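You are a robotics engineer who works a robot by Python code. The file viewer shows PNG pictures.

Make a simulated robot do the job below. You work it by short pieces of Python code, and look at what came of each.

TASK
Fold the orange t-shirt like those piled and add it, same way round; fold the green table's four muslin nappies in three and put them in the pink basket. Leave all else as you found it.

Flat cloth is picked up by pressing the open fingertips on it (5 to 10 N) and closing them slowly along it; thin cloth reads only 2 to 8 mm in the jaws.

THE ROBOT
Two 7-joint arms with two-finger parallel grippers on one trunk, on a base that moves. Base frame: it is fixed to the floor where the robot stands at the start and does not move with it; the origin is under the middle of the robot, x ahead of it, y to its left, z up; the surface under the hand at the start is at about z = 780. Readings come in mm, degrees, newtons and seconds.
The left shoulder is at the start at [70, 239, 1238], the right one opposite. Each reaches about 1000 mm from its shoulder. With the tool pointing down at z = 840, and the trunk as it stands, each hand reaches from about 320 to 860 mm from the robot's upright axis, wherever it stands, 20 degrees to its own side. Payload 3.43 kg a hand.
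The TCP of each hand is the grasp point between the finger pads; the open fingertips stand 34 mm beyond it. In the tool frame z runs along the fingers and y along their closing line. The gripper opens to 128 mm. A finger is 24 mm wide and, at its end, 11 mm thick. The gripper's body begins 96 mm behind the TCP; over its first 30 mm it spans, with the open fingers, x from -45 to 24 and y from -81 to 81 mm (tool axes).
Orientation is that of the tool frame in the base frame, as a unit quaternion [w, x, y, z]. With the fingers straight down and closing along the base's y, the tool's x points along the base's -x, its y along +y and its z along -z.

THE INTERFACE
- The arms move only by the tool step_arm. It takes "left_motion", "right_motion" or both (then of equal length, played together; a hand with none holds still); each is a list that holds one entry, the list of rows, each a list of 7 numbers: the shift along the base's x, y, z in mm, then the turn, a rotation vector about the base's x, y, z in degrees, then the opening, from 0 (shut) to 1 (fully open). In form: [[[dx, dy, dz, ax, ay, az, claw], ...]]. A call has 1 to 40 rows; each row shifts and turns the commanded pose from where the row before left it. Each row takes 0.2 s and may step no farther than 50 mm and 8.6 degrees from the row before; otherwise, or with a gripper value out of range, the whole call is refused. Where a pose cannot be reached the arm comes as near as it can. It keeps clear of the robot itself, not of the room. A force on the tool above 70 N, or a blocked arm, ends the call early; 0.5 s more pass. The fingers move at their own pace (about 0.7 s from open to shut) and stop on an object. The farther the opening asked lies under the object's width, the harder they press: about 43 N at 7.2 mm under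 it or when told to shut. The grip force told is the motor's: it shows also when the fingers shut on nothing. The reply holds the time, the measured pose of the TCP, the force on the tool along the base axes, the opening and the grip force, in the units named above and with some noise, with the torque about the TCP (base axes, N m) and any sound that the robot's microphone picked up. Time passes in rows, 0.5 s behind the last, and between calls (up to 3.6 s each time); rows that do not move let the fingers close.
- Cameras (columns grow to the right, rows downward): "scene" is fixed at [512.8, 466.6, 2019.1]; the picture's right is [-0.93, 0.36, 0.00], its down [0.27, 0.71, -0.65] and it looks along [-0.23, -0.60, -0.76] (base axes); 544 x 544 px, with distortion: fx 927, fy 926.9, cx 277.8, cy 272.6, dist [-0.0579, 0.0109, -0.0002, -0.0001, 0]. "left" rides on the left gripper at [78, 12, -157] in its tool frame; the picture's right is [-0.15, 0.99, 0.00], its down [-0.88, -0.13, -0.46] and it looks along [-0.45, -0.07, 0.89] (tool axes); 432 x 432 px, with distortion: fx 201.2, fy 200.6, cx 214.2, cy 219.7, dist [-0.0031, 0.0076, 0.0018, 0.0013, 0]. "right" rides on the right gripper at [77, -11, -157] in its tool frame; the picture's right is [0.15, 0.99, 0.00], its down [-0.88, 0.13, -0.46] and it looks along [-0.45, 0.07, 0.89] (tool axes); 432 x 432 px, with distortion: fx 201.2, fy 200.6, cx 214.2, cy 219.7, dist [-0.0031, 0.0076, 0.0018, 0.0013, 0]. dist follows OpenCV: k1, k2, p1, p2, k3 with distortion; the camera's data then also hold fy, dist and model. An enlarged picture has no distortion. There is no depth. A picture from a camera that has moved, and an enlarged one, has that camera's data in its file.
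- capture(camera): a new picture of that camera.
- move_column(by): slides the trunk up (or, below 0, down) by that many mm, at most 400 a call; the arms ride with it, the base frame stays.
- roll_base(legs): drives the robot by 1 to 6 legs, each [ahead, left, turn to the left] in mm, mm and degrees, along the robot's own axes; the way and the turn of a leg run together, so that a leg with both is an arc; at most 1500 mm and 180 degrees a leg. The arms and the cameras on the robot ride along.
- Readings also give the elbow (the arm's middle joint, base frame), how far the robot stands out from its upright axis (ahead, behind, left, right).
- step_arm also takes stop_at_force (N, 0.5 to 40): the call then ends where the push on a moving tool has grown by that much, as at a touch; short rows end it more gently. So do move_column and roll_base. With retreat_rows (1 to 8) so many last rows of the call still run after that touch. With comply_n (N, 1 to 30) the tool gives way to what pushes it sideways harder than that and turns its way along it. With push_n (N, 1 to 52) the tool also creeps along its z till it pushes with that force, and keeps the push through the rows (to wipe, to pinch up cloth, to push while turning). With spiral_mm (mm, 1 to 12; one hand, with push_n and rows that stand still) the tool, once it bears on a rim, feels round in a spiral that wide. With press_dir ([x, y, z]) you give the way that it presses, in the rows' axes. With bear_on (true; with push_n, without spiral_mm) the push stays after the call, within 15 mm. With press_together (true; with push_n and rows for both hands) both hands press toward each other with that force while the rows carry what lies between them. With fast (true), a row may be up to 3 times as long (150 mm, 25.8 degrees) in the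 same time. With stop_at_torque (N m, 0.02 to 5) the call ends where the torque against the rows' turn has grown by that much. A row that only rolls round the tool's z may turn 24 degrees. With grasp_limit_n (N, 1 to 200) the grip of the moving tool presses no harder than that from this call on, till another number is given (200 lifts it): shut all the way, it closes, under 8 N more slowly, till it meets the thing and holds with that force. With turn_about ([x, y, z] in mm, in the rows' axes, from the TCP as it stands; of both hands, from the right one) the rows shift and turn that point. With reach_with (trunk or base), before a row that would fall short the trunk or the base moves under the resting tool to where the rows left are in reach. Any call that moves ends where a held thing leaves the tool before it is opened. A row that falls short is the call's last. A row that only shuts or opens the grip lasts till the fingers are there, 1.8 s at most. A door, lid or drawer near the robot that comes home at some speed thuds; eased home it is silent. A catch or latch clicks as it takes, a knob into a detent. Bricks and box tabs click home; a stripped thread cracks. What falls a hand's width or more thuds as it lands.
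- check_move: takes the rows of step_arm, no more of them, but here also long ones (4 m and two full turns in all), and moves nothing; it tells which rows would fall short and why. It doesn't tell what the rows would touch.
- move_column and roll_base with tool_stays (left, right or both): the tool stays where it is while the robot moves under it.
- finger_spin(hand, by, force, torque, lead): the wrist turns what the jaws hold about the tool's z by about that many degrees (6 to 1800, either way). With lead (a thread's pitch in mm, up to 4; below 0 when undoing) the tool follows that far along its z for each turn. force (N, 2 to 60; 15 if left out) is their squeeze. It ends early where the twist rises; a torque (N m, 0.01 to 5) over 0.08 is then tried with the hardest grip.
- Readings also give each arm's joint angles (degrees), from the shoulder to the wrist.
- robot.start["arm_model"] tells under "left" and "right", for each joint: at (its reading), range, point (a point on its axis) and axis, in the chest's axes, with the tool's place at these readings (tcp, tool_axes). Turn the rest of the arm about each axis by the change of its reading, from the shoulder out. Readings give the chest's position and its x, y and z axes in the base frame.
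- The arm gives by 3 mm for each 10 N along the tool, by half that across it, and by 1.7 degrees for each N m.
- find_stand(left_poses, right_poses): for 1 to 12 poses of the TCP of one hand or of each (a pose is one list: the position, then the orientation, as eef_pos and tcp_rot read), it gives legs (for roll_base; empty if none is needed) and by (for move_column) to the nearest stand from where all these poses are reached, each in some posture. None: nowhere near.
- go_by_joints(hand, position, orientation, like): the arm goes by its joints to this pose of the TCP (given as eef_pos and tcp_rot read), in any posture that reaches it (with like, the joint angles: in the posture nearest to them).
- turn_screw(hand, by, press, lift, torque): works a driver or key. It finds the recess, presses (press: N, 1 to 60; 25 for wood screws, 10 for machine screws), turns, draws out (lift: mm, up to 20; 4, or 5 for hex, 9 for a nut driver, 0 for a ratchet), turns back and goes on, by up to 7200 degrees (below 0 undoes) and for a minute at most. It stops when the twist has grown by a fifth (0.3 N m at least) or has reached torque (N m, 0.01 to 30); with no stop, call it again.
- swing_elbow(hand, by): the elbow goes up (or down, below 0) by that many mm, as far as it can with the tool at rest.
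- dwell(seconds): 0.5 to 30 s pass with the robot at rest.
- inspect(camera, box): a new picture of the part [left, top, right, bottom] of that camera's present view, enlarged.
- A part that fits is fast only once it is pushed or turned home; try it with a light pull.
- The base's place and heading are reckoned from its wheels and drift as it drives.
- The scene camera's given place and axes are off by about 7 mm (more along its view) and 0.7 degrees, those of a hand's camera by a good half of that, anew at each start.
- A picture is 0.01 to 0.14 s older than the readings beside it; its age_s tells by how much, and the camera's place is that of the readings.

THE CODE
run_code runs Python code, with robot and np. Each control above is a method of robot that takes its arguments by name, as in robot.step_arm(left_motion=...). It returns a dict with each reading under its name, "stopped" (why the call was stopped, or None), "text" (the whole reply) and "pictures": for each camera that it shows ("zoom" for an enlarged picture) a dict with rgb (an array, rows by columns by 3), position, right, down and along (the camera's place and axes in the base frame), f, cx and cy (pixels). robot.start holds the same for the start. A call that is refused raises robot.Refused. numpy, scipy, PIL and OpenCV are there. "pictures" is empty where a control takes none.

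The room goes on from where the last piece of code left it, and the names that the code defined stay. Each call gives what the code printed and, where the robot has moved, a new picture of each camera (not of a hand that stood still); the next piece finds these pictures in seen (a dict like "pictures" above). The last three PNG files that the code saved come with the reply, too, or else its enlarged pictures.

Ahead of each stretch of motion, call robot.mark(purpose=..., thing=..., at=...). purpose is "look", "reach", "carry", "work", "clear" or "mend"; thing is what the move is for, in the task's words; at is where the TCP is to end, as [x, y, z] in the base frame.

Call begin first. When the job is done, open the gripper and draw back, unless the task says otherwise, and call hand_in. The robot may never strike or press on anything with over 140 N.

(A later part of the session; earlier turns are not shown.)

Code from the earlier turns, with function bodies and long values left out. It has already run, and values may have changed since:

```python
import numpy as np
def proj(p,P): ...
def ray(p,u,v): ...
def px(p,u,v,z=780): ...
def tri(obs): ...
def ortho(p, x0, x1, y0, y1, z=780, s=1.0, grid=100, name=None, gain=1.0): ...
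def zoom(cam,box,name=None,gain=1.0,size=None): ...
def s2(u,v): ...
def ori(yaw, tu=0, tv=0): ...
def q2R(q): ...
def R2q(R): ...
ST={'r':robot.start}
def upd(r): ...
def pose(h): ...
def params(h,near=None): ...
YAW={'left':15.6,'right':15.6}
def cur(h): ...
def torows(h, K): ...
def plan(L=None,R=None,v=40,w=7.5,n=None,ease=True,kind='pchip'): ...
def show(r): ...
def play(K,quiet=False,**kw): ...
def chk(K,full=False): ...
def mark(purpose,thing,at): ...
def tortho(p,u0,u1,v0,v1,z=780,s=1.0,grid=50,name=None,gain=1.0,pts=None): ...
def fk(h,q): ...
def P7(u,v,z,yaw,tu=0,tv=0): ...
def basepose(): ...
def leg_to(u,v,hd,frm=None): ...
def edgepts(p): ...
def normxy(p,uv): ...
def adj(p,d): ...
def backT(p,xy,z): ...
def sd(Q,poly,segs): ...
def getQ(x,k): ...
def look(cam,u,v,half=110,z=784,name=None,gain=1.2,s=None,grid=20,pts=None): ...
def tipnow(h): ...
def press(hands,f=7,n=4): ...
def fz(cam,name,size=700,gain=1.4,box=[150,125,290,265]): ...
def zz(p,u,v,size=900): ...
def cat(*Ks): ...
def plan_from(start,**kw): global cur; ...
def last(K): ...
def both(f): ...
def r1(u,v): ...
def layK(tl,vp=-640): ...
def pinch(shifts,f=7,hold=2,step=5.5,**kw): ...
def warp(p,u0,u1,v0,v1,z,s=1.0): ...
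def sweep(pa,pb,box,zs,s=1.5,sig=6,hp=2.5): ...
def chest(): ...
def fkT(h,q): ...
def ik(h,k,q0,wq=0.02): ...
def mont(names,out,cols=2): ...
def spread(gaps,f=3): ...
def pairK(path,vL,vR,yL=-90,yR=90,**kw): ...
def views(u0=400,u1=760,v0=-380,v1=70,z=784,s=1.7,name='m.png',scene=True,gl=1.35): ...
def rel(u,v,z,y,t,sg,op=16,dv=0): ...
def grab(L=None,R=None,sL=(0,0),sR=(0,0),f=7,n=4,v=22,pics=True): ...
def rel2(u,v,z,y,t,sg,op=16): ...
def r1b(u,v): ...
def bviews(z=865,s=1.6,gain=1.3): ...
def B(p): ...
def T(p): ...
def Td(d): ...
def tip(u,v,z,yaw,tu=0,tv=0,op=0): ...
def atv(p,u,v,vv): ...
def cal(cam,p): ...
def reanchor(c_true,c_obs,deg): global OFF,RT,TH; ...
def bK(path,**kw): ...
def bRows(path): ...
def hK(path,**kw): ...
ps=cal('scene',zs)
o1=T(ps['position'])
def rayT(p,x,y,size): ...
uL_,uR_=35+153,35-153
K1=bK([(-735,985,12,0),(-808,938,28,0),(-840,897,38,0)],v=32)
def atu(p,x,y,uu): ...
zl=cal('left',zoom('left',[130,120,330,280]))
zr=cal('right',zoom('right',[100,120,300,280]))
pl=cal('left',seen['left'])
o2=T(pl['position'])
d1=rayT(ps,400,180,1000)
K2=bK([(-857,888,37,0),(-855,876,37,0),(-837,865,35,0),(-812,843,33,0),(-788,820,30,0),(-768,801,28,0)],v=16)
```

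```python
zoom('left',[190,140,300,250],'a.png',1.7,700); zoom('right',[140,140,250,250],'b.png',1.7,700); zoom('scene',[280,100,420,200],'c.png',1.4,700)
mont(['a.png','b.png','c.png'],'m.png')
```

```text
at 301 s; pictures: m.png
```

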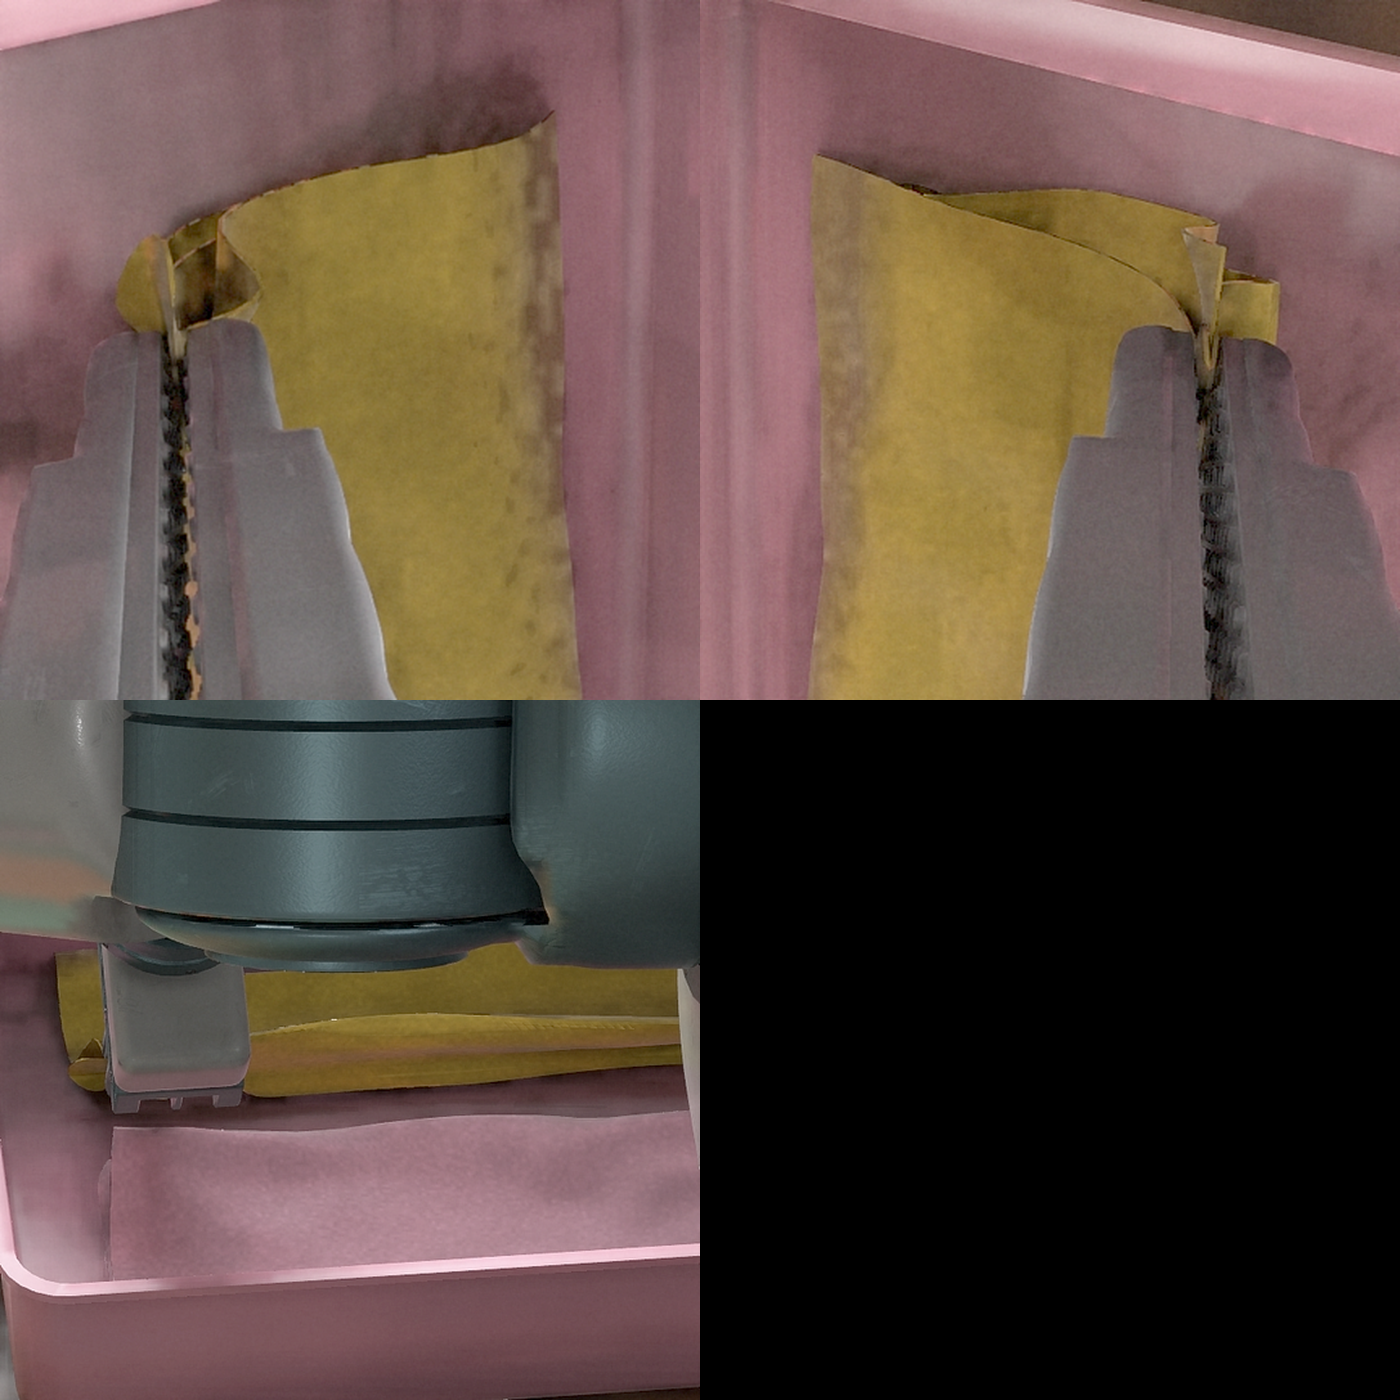

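```python
K=bRows([(-764,803,29,0),(-758,804,30,0),(-752,802,30,0),(-752,802,30,0)])
r=play(K,quiet=True)
zoom('left',[190,140,300,250],'a.png',1.7,700); zoom('right',[140,140,250,250],'b.png',1.7,700); zoom('scene',[280,100,420,200],'c.png',1.4,700)
mont(['a.png','b.png','c.png'],'m.png')
```

```text
at 302 s; pictures: scene, right, left, m.png
```

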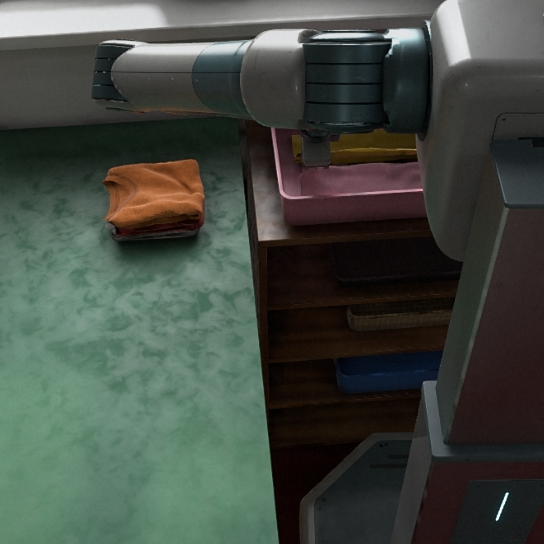

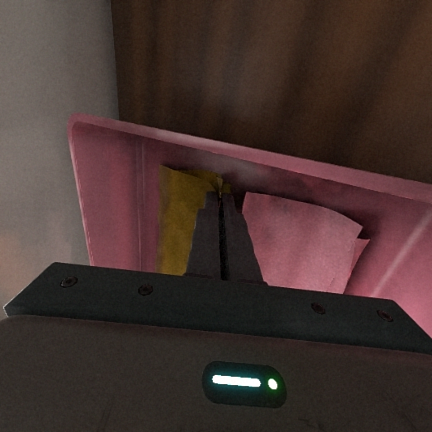

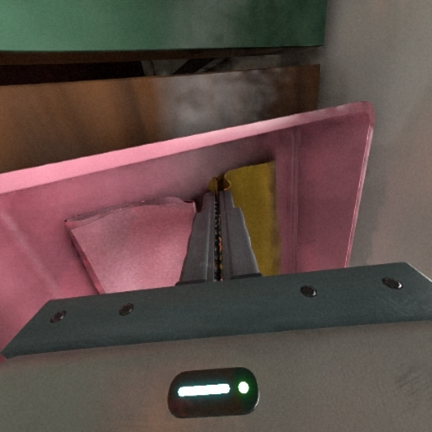

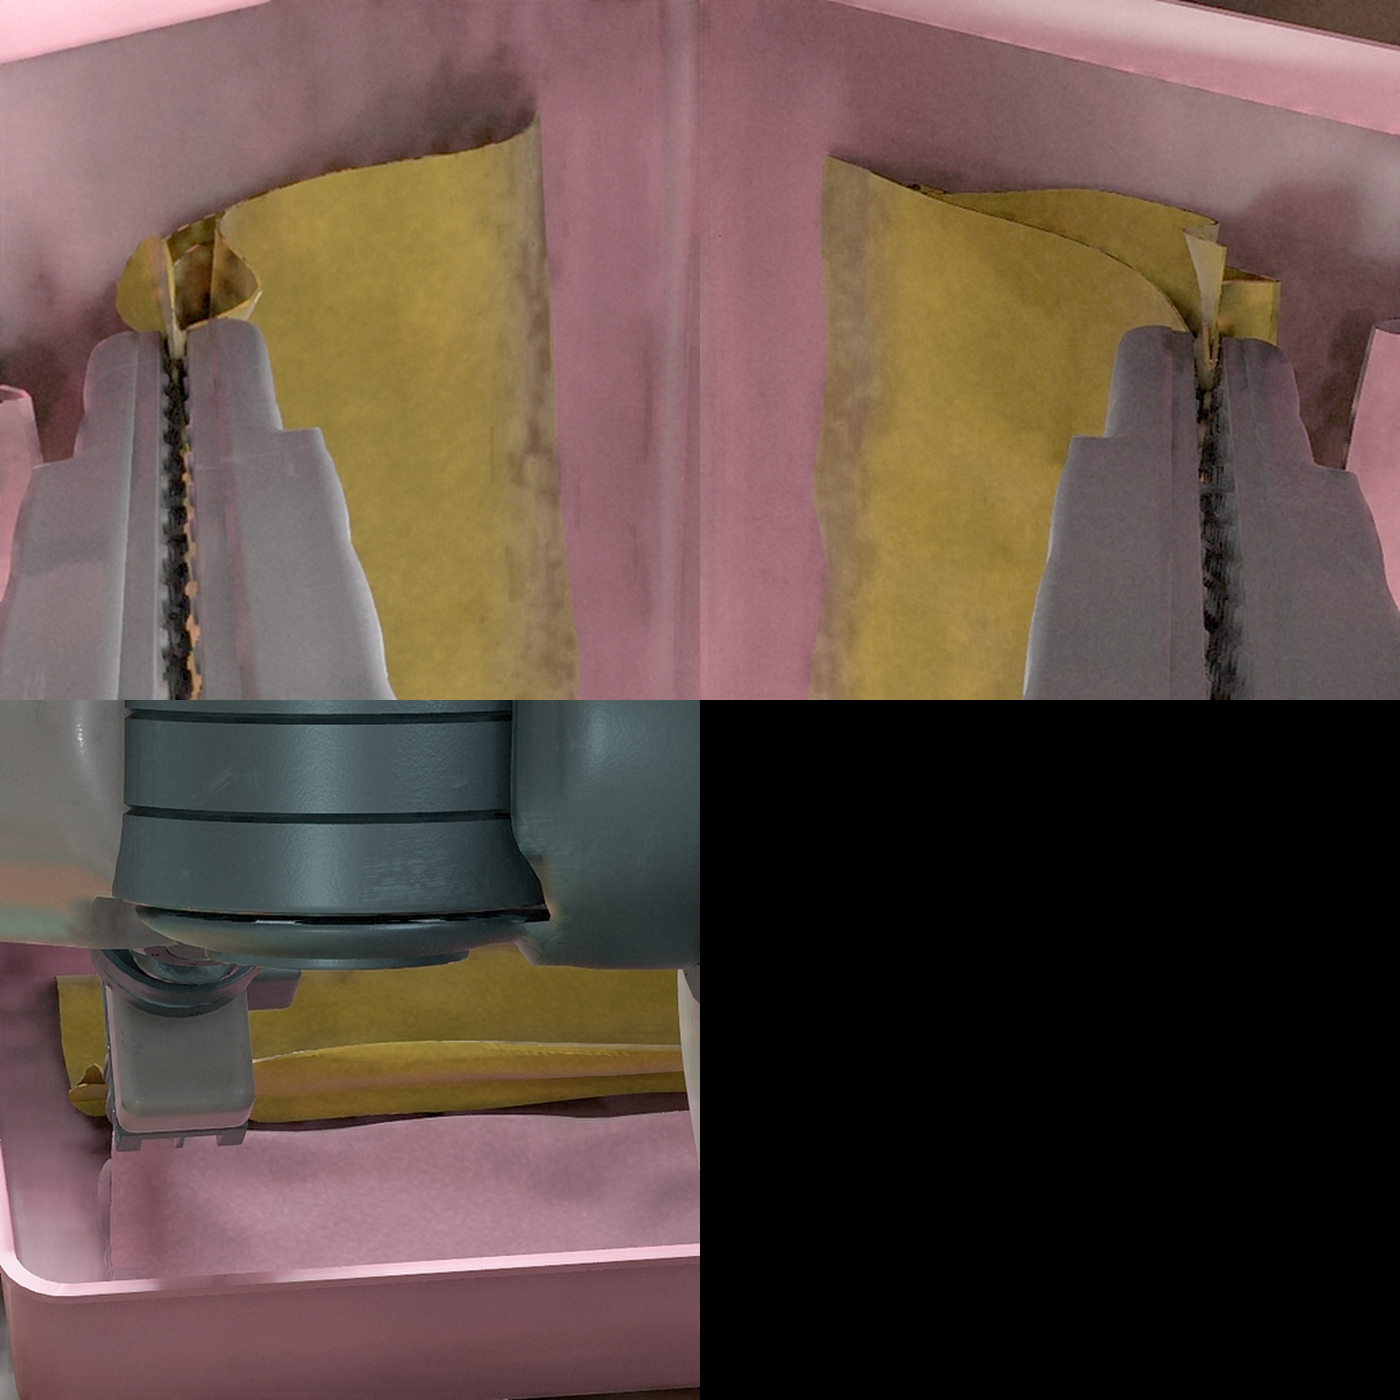

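```python
mark('clear','yellow nappy',tip(35,-670,960,-90,0,5)[:3])
K0=bRows([(-752,804,30,16),(-751,806,30,16),(-748,808,30,16),(-738,815,28,16),(-725,830,23,16)])
K1=plan_from(last(K0),L=[tip(uL_,v,z,-180,0,t,20) for v,z,t in ((-705,880,14),(-680,950,6))],R=[tip(uR_,v,z,0,0,t,20) for v,z,t in ((-705,880,14),(-680,950,6))],v=34)
r=play(cat(K0,K1))
bviews(792)
zoom('left',[150,110,380,300],'a.png',1.6,700); zoom('right',[50,110,280,300],'b.png',1.5,700); zoom('scene',[270,90,430,230],'c.png',1.4,700)
mont(['a.png','b.png','c.png'],'m2.png')
```

```text
t=305.0 stopped=None
 l: uvz=[ 188.4 -676.3  983.9] ypr=[-180.1    0.1    5.9] open=19.4 gf=0.1 F=[0.1, 0.3, 0.6] j=[74, 54, -95, 128, 66, -81, -9] elb=[ 510. -563. 1276.]
 r: uvz=[-117.9 -676.6  983.6] ypr=[0.1 0.2 6. ] open=19.7 gf=0.1 F=[-0.8, -0.8, 0.2] j=[79, 24, -99, 116, 69, -83, 0] elb=[-450. -611. 1271.]
 ! left joints allow a turn about the tool's z of: [170.0, -190.0]
 ! right joints allow a turn about the tool's z of: [190.0, -180.0]
at 305 s; pictures: scene, right, left, m.png, m2.png
```

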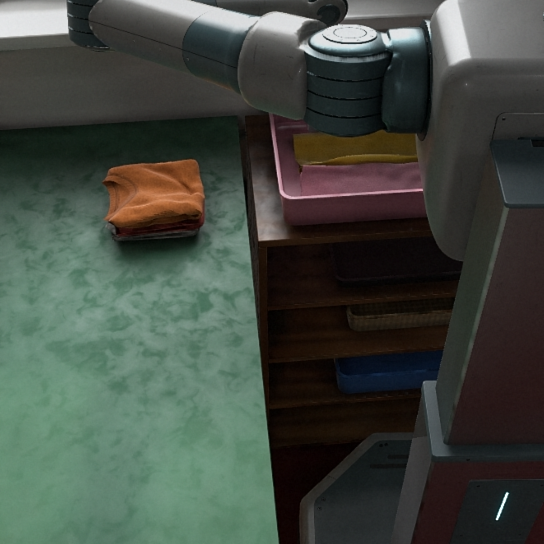

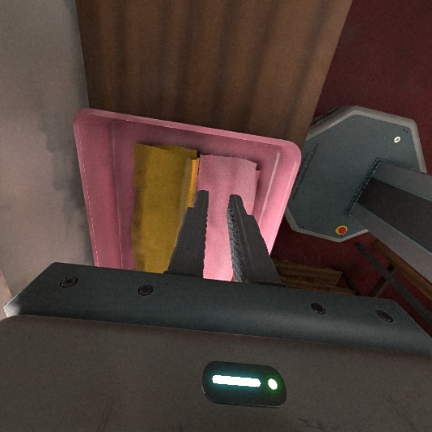

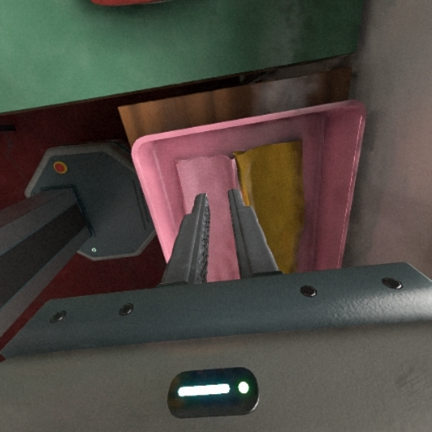

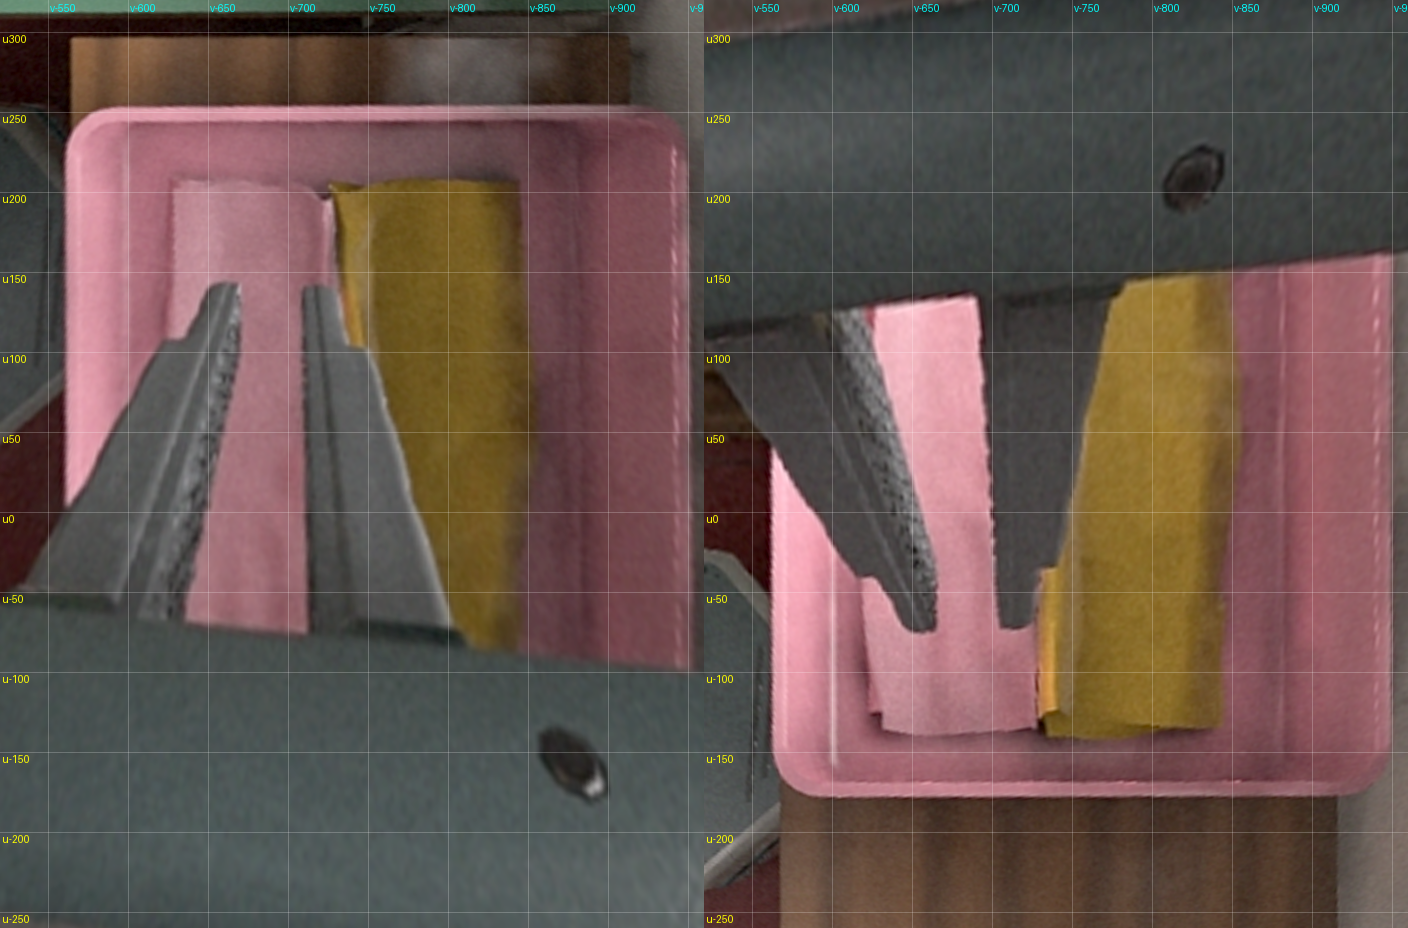

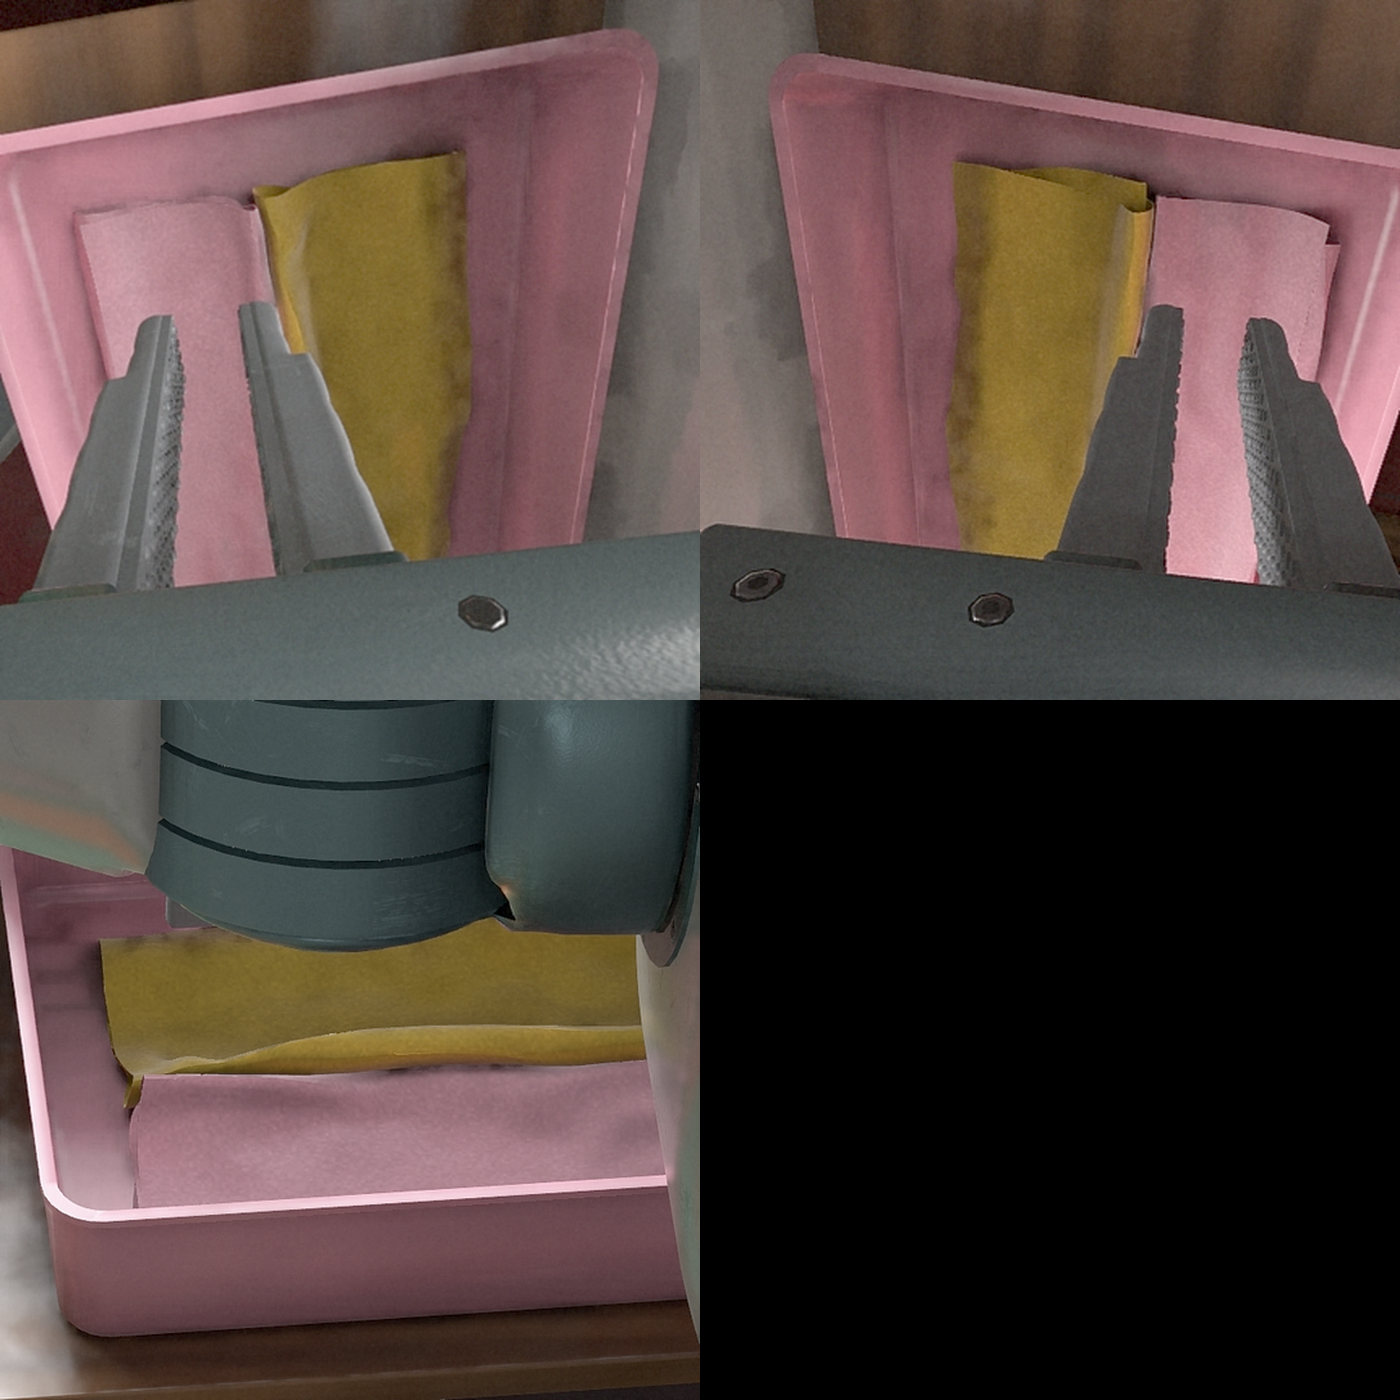

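```python
zl=cal('left',zoom('left',[215,135,285,205],'a.png',1.6,700)); zr=cal('right',zoom('right',[150,130,220,200],'b.png',1.5,700)); zs=cal('scene',zoom('scene',[285,110,415,200],'c.png',1.5,1000))
mont(['a.png','b.png'],'m2.png')
```

```text
at 305 s; pictures: c.png, m2.png
```

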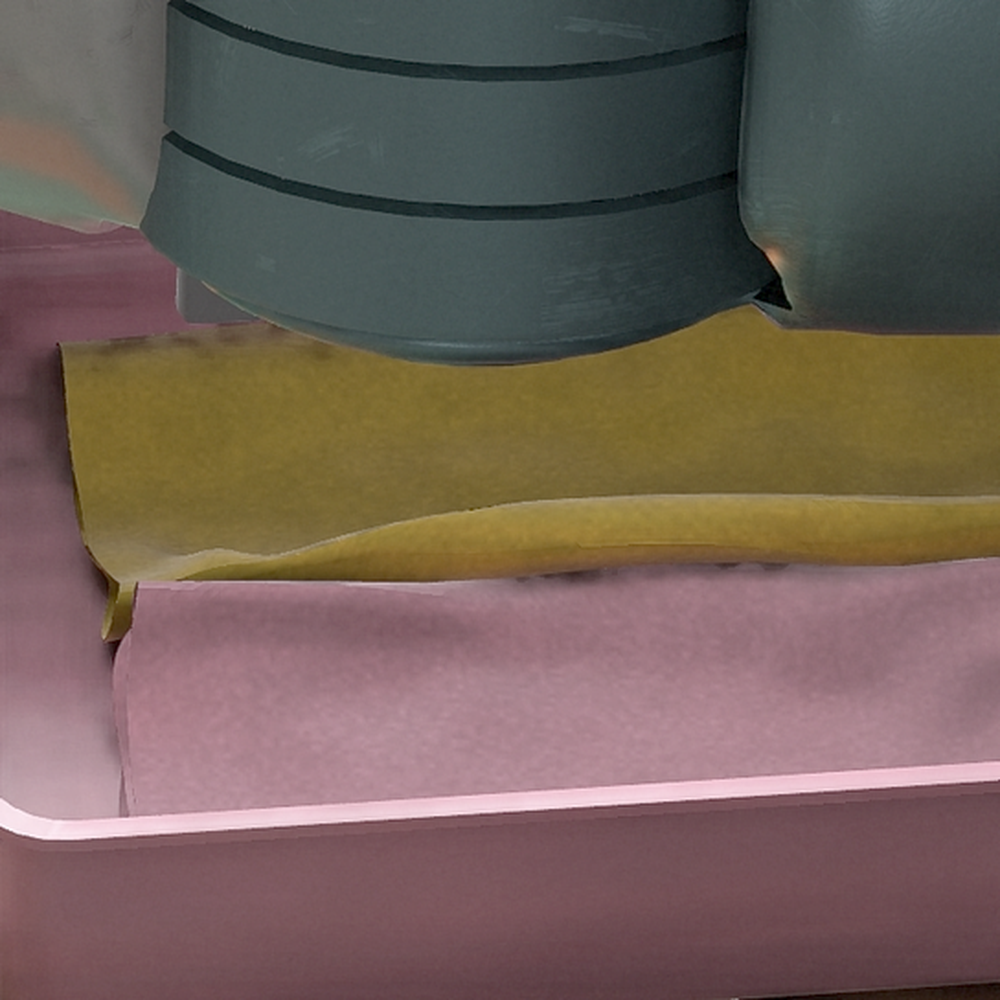

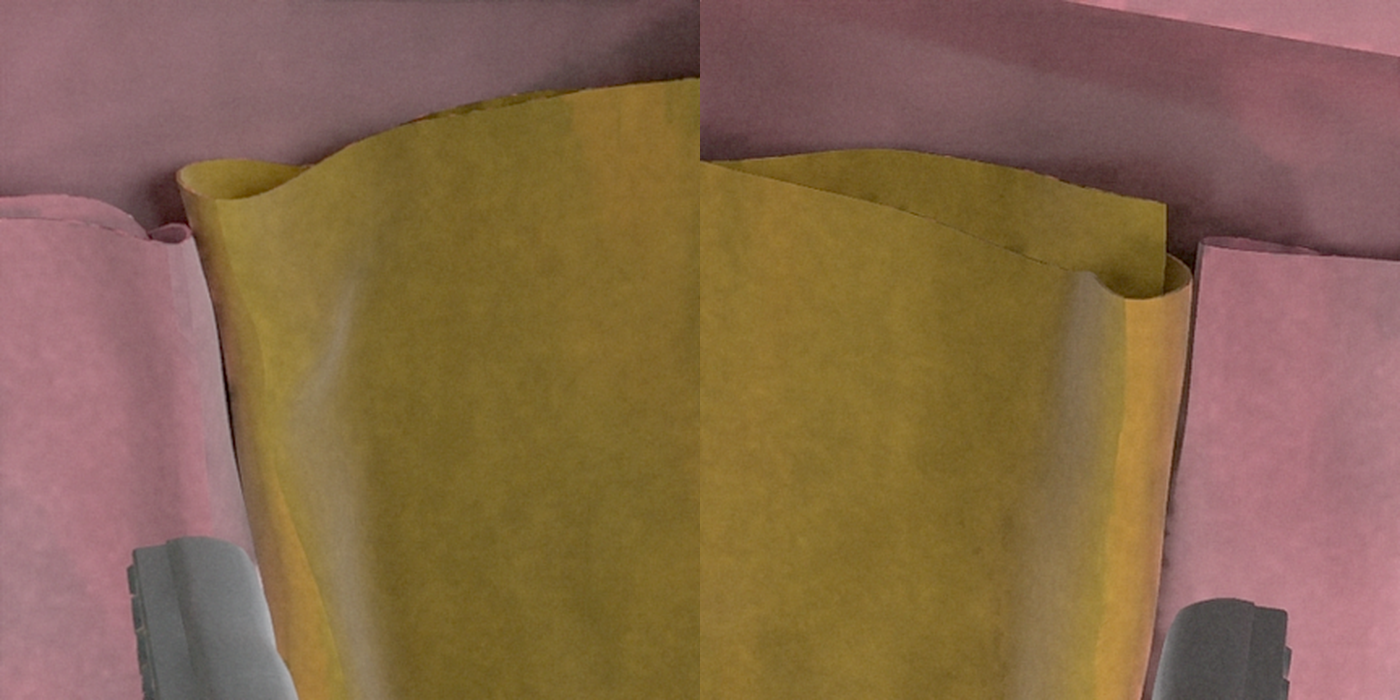

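```python
mark('reach','blue nappy',tip(542,-257,950,-113,0)[:3])
l1=leg_to(-16,-195,-40); l2=leg_to(-6,-250,-26,frm=(-16,-195,-40)); print(l1,l2)
b0=basepose()
r=upd(robot.roll_base(legs=[l1,l2])); d=basepose()[2]-b0[2]
for h in YAW: YAW[h]+=d
show(r); print(basepose())
for c in ('left','right'):
    tortho(cal(c,robot.capture(camera=c)['pictures'][c]),200,900,-950,-100,z=780,s=0.85,name=f'v_{c}.png',gain=1.3)
mont(['v_left.png','v_right.png'],'m.png')
```

```text
[20.13149996383407, 4.48136732471273, 54.5] [38.43740233639222, -40.78186861644651, 14.0]
t=309.4 stopped=None
 l: uvz=[ 537.6 -215.3  983.8] ypr=[-109.9   -5.6    2.1] open=19.4 gf=0.0 F=[0.1, -0.8, 0.7] j=[74, 54, -95, 128, 66, -81, -8] elb=[ 540.  126. 1276.]
 r: uvz=[ 434.2 -503.4  983.6] ypr=[70.3 -5.6  2.3] open=19.7 gf=0.0 F=[0.5, -0.7, 0.4] j=[79, 24, -99, 116, 69, -83, 0] elb=[ 259. -793. 1271.]
[  -3.5764911  -250.09773527  -24.6       ]
at 309 s; pictures: scene, right, left, m.png
```

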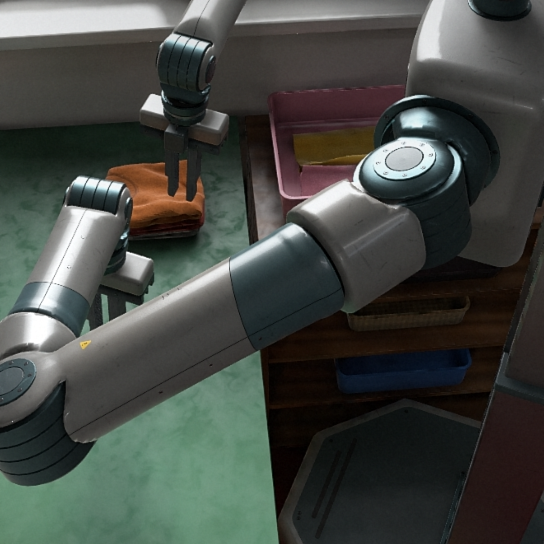

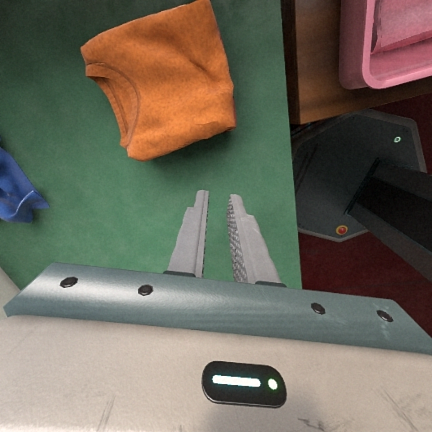

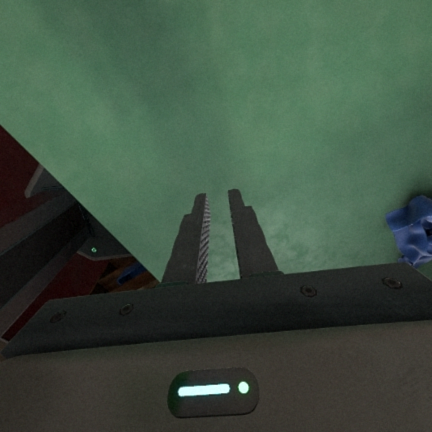

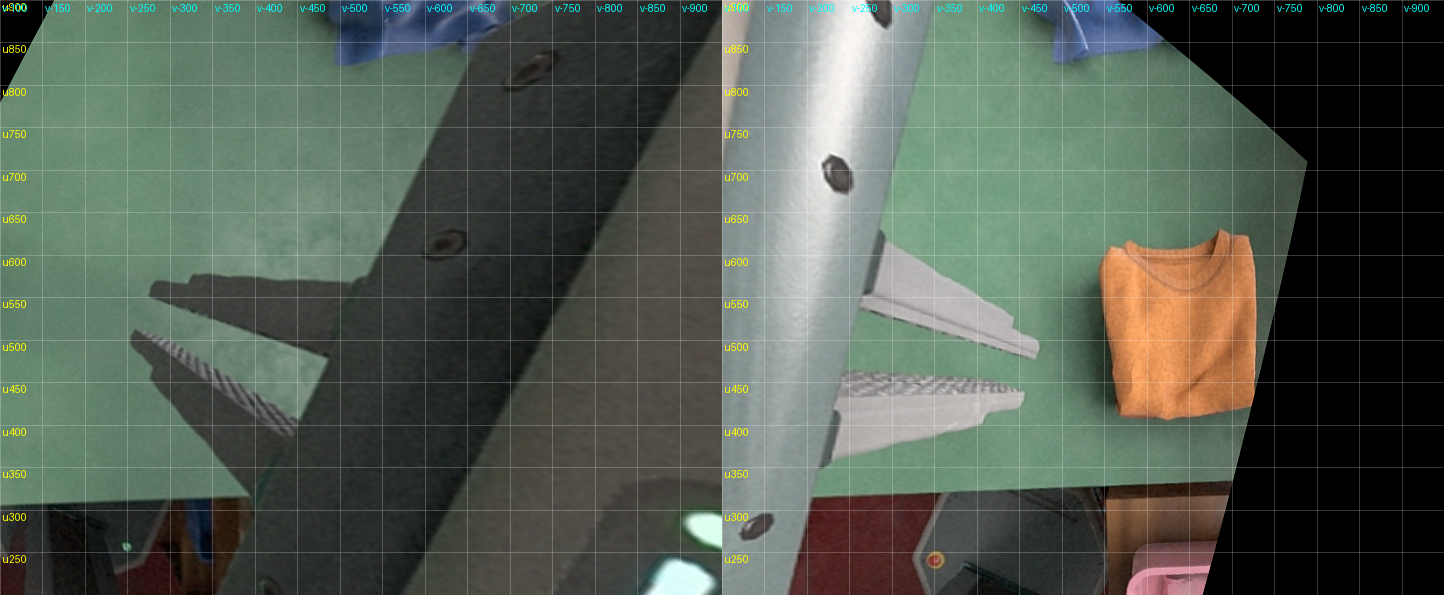

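```python
reanchor((803,-531),(824,-493),2.2); print(basepose(),tipnow('left'),tipnow('right'),cur('left')[3:6],cur('right')[3:6])
for c in ('left','right'):
    tortho(cal(c,robot.capture(camera=c)['pictures'][c]),200,900,-950,-100,z=780,s=0.85,name=f'v_{c}.png',gain=1.3)
mont(['v_left.png','v_right.png'],'m.png')
print(fkT('left',ST['r']['left_joint angles'])[2][1].round(),fkT('right',ST['r']['right_joint angles'])[2][1].round())
for t in (12,16,20,24):
    k=tip(818,-542,781,-10,-t*.82,t*.57,32); q,e=ik('left',k,[60,0,-74,40,50,-60,40]); print(t,q.round(),round(e,1))
```

```text
[ -14.64201228 -256.5079262   -26.8       ] [ 530.6903434  -243.90449915  949.9832719 ] [ 416.34257019 -527.93864949  949.78647483] [-112.10468518   -5.48186556    2.31774485] [68.10166332 -5.4729424   2.46765516]
[ 158.  -69. 1353.] [ -57. -497. 1354.]
12 [ 64.  -4. -67.  10.  58. -49.  32.] 32.9
16 [ 64.  -4. -67.  10.  58. -47.  33.] 23.2
20 [ 63.  -4. -66.  10.  57. -45.  33.] 13.7
24 [ 63.  -4. -67.  10.  56. -43.  33.] 4.4
at 309 s; pictures: m.png
```

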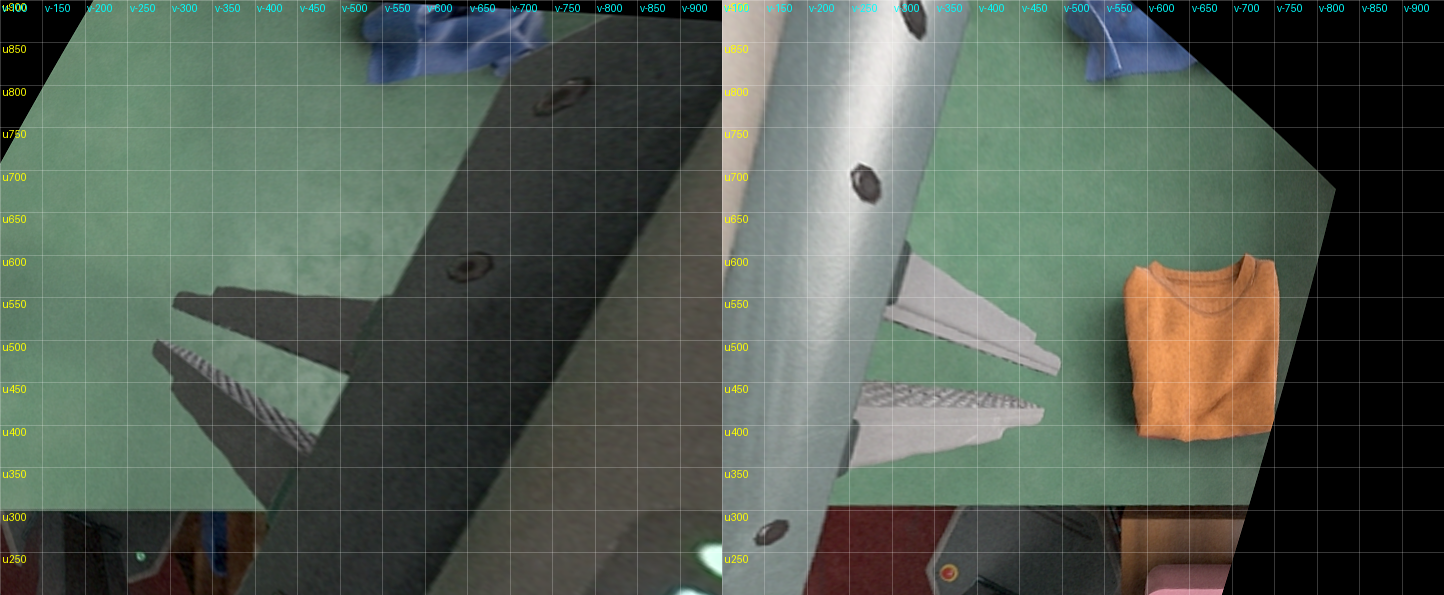

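```python
reanchor((811,-531),(803,-531),0)
mark('reach','blue nappy',tip(826,-542,781,-10,-12,7)[:3])
K=plan(L=[tip(660,-370,925,-60,-12,5,28),tip(790,-505,862,-12,-22,9,34)],v=40,w=8)
chk(K); r=play(K)
zl1,I=look('left',860,-580,90,783,'a.png',1.5,s=4,grid=10)
zoom('left',[20,130,300,300],'b.png',1.5,720)
zr1,I=look('right',850,-570,70,783,'c.png',1.2,s=5,grid=10)
mont(['a.png','b.png','c.png'],'m.png')
```

```text
check 15 rows: every row is in reach
t=312.8 stopped=None
 l: uvz=[ 777.2 -500.5  892.2] ypr=[-12.  -21.9   8.6] open=32.3 gf=0.0 F=[-0.4, 0.0, 1.6] j=[64, 16, -78, 60, 47, -66, 64] elb=[ 545. -163. 1177.]
 r: uvz=[ 420.9 -527.5  983.4] ypr=[68.1 -5.5  2.5] open=19.7 gf=0.1 F=[0.6, -0.8, 0.0] j=[79, 24, -99, 117, 68, -83, 0] elb=[ 235. -809. 1272.]
 ! left joints allow a turn about the tool's z of: [250.0, -150.0]
at 313 s; pictures: scene, left, m.png
```

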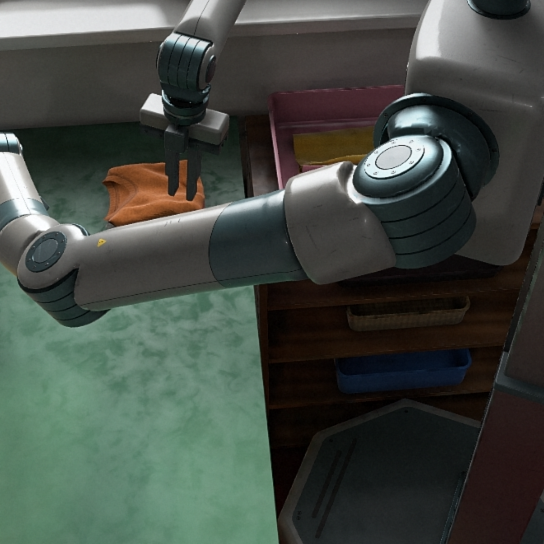

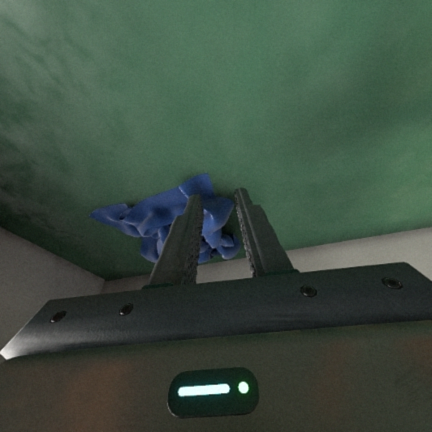

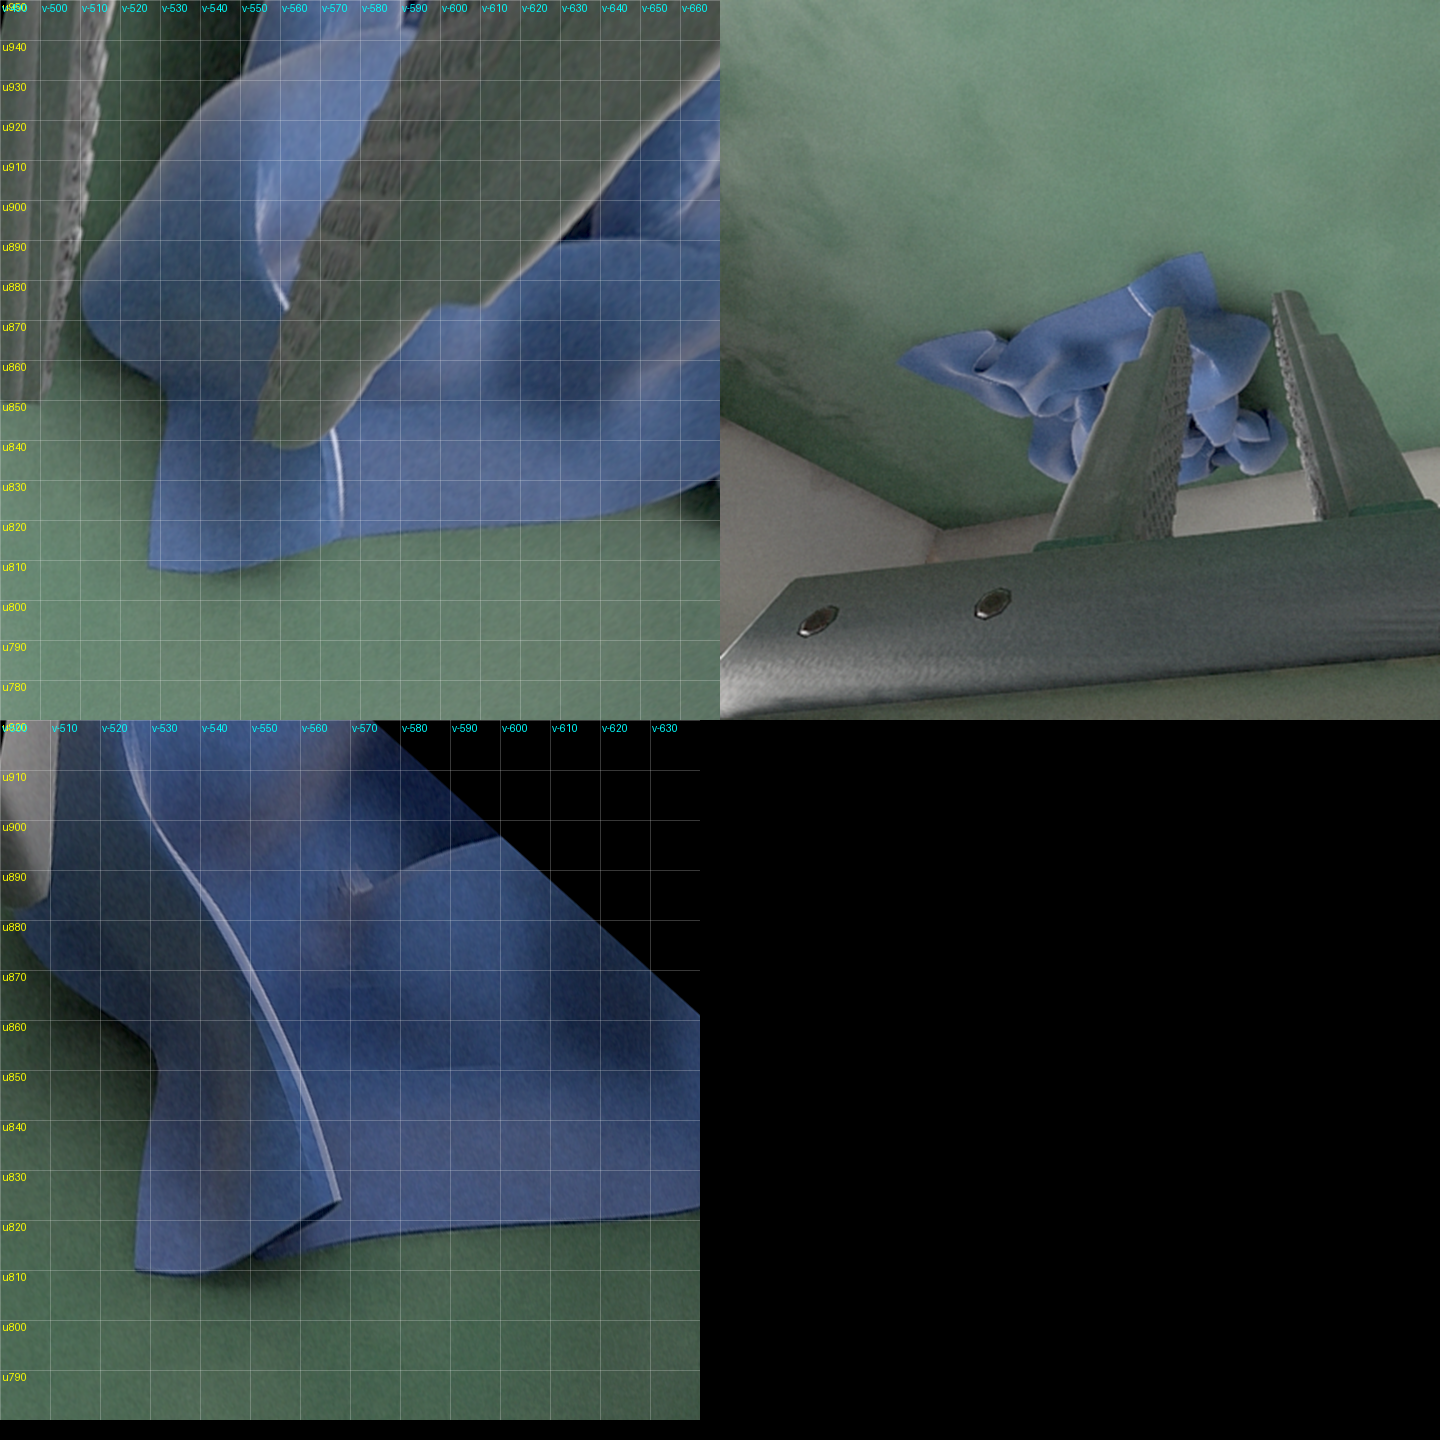

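```python
print([l for l in ST['r']['text'].split('\n') if l.startswith('stands')], basepose())
zr=cal('right',zoom('right',[270,80,432,260],'a.png',1.8,800)); zs=cal('scene',zoom('scene',[260,340,500,544],'b.png',1.8,800)); mont(['a.png','b.png'],'m.png')
```

```text
['stands out: [840.0, 300.0, 410.0, 460.0]'] [  -6.7380902  -256.53565766  -26.8       ]
at 313 s; pictures: m.png
```

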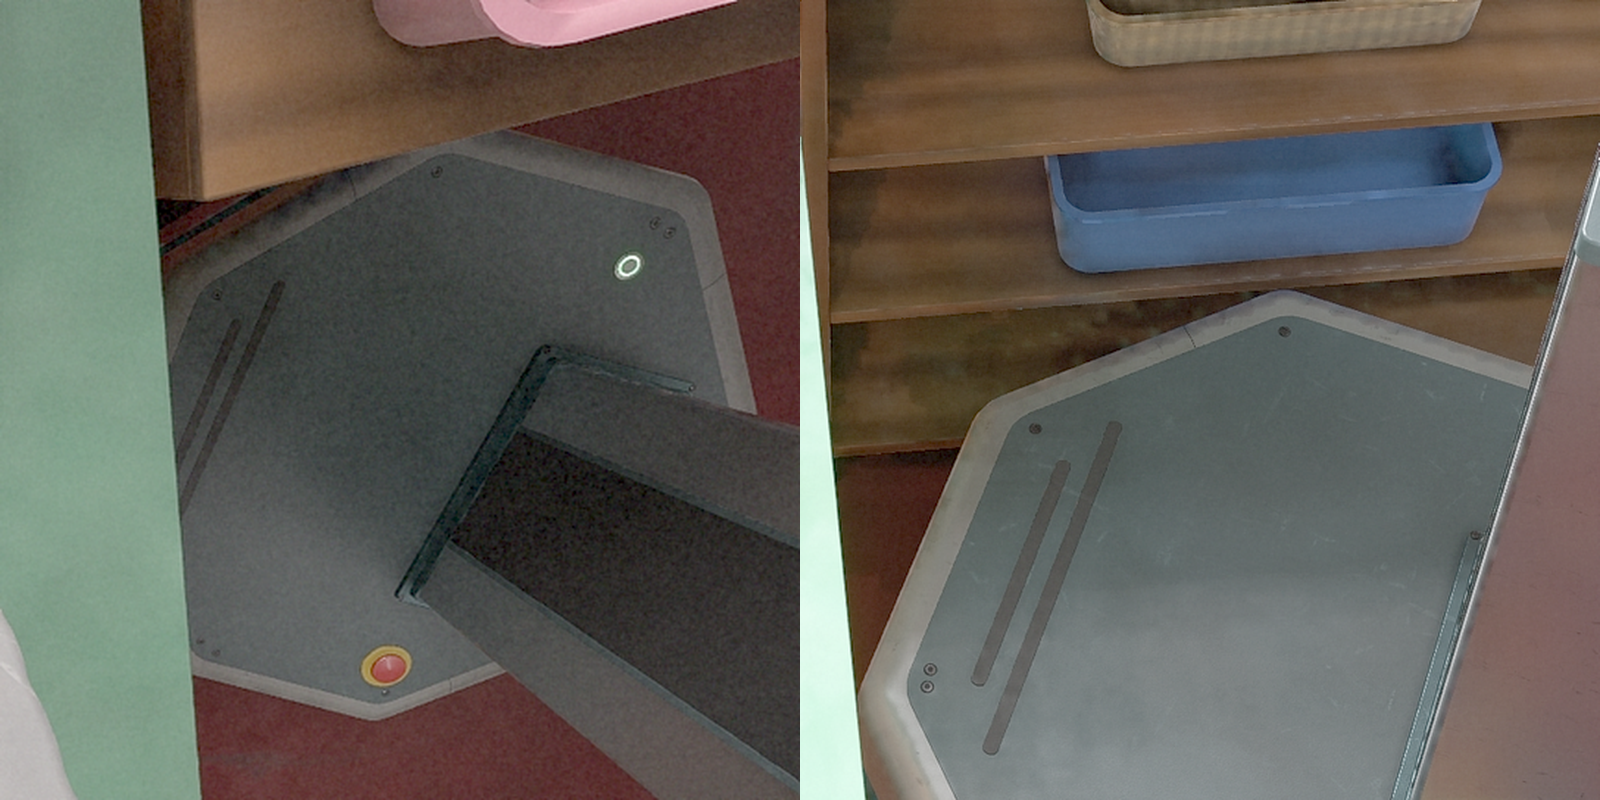

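```python
for a,b in (((437,172),(1284-800,331)),((217,296),(1035-800,429)),((545,349),(1475-800,535))):
    X,e=tri([zz(zr,*a,800),zz(zs,*b,800)]); print(T(X).round(),e)
zb=T(X)[2]
for nm,xy in (('right corner',(485,289)),('front right',(180,405)),('front left',(60,695))): print(nm,T(px(*zz(zs,*xy,800),zb-10)).round())
for nm,xy in (('right corner',(490,125)),('rear',(705,178)),('left',(378,720))): print(nm,T(px(*zz(zr,*xy,800),zb-10)).round())
print('shelf corner',T(px(*zz(zr,203,200,800),780)).round(),T(px(*zz(zr,790,60,800),780)).round(), 'shelf foot',T(px(*zz(zs,30,458,800),0)).round())
```

```text
[ -21. -506.  259.] [array([ 1.4, -0.7]), array([-1.5,  1. ])]
[ 156. -446.  260.] [array([ 1.1, -0.4]), array([-1.6,  0.6])]
[-113. -340.  265.] [array([ 1.8, -0.6]), array([-1.9,  1.3])]
right corner [ -31. -543.  255.]
front right [ 188. -471.  255.]
front left [ 286. -272.  255.]
right corner [ -59. -531.  255.]
rear [-222. -452.  255.]
left [ 13.  37. 255.]
shelf corner [ 298. -569.  780.] [ 122. -568.  780.] shelf foot [ 279. -589.    0.]
at 313 s; pictures: none, as the robot has not moved
```

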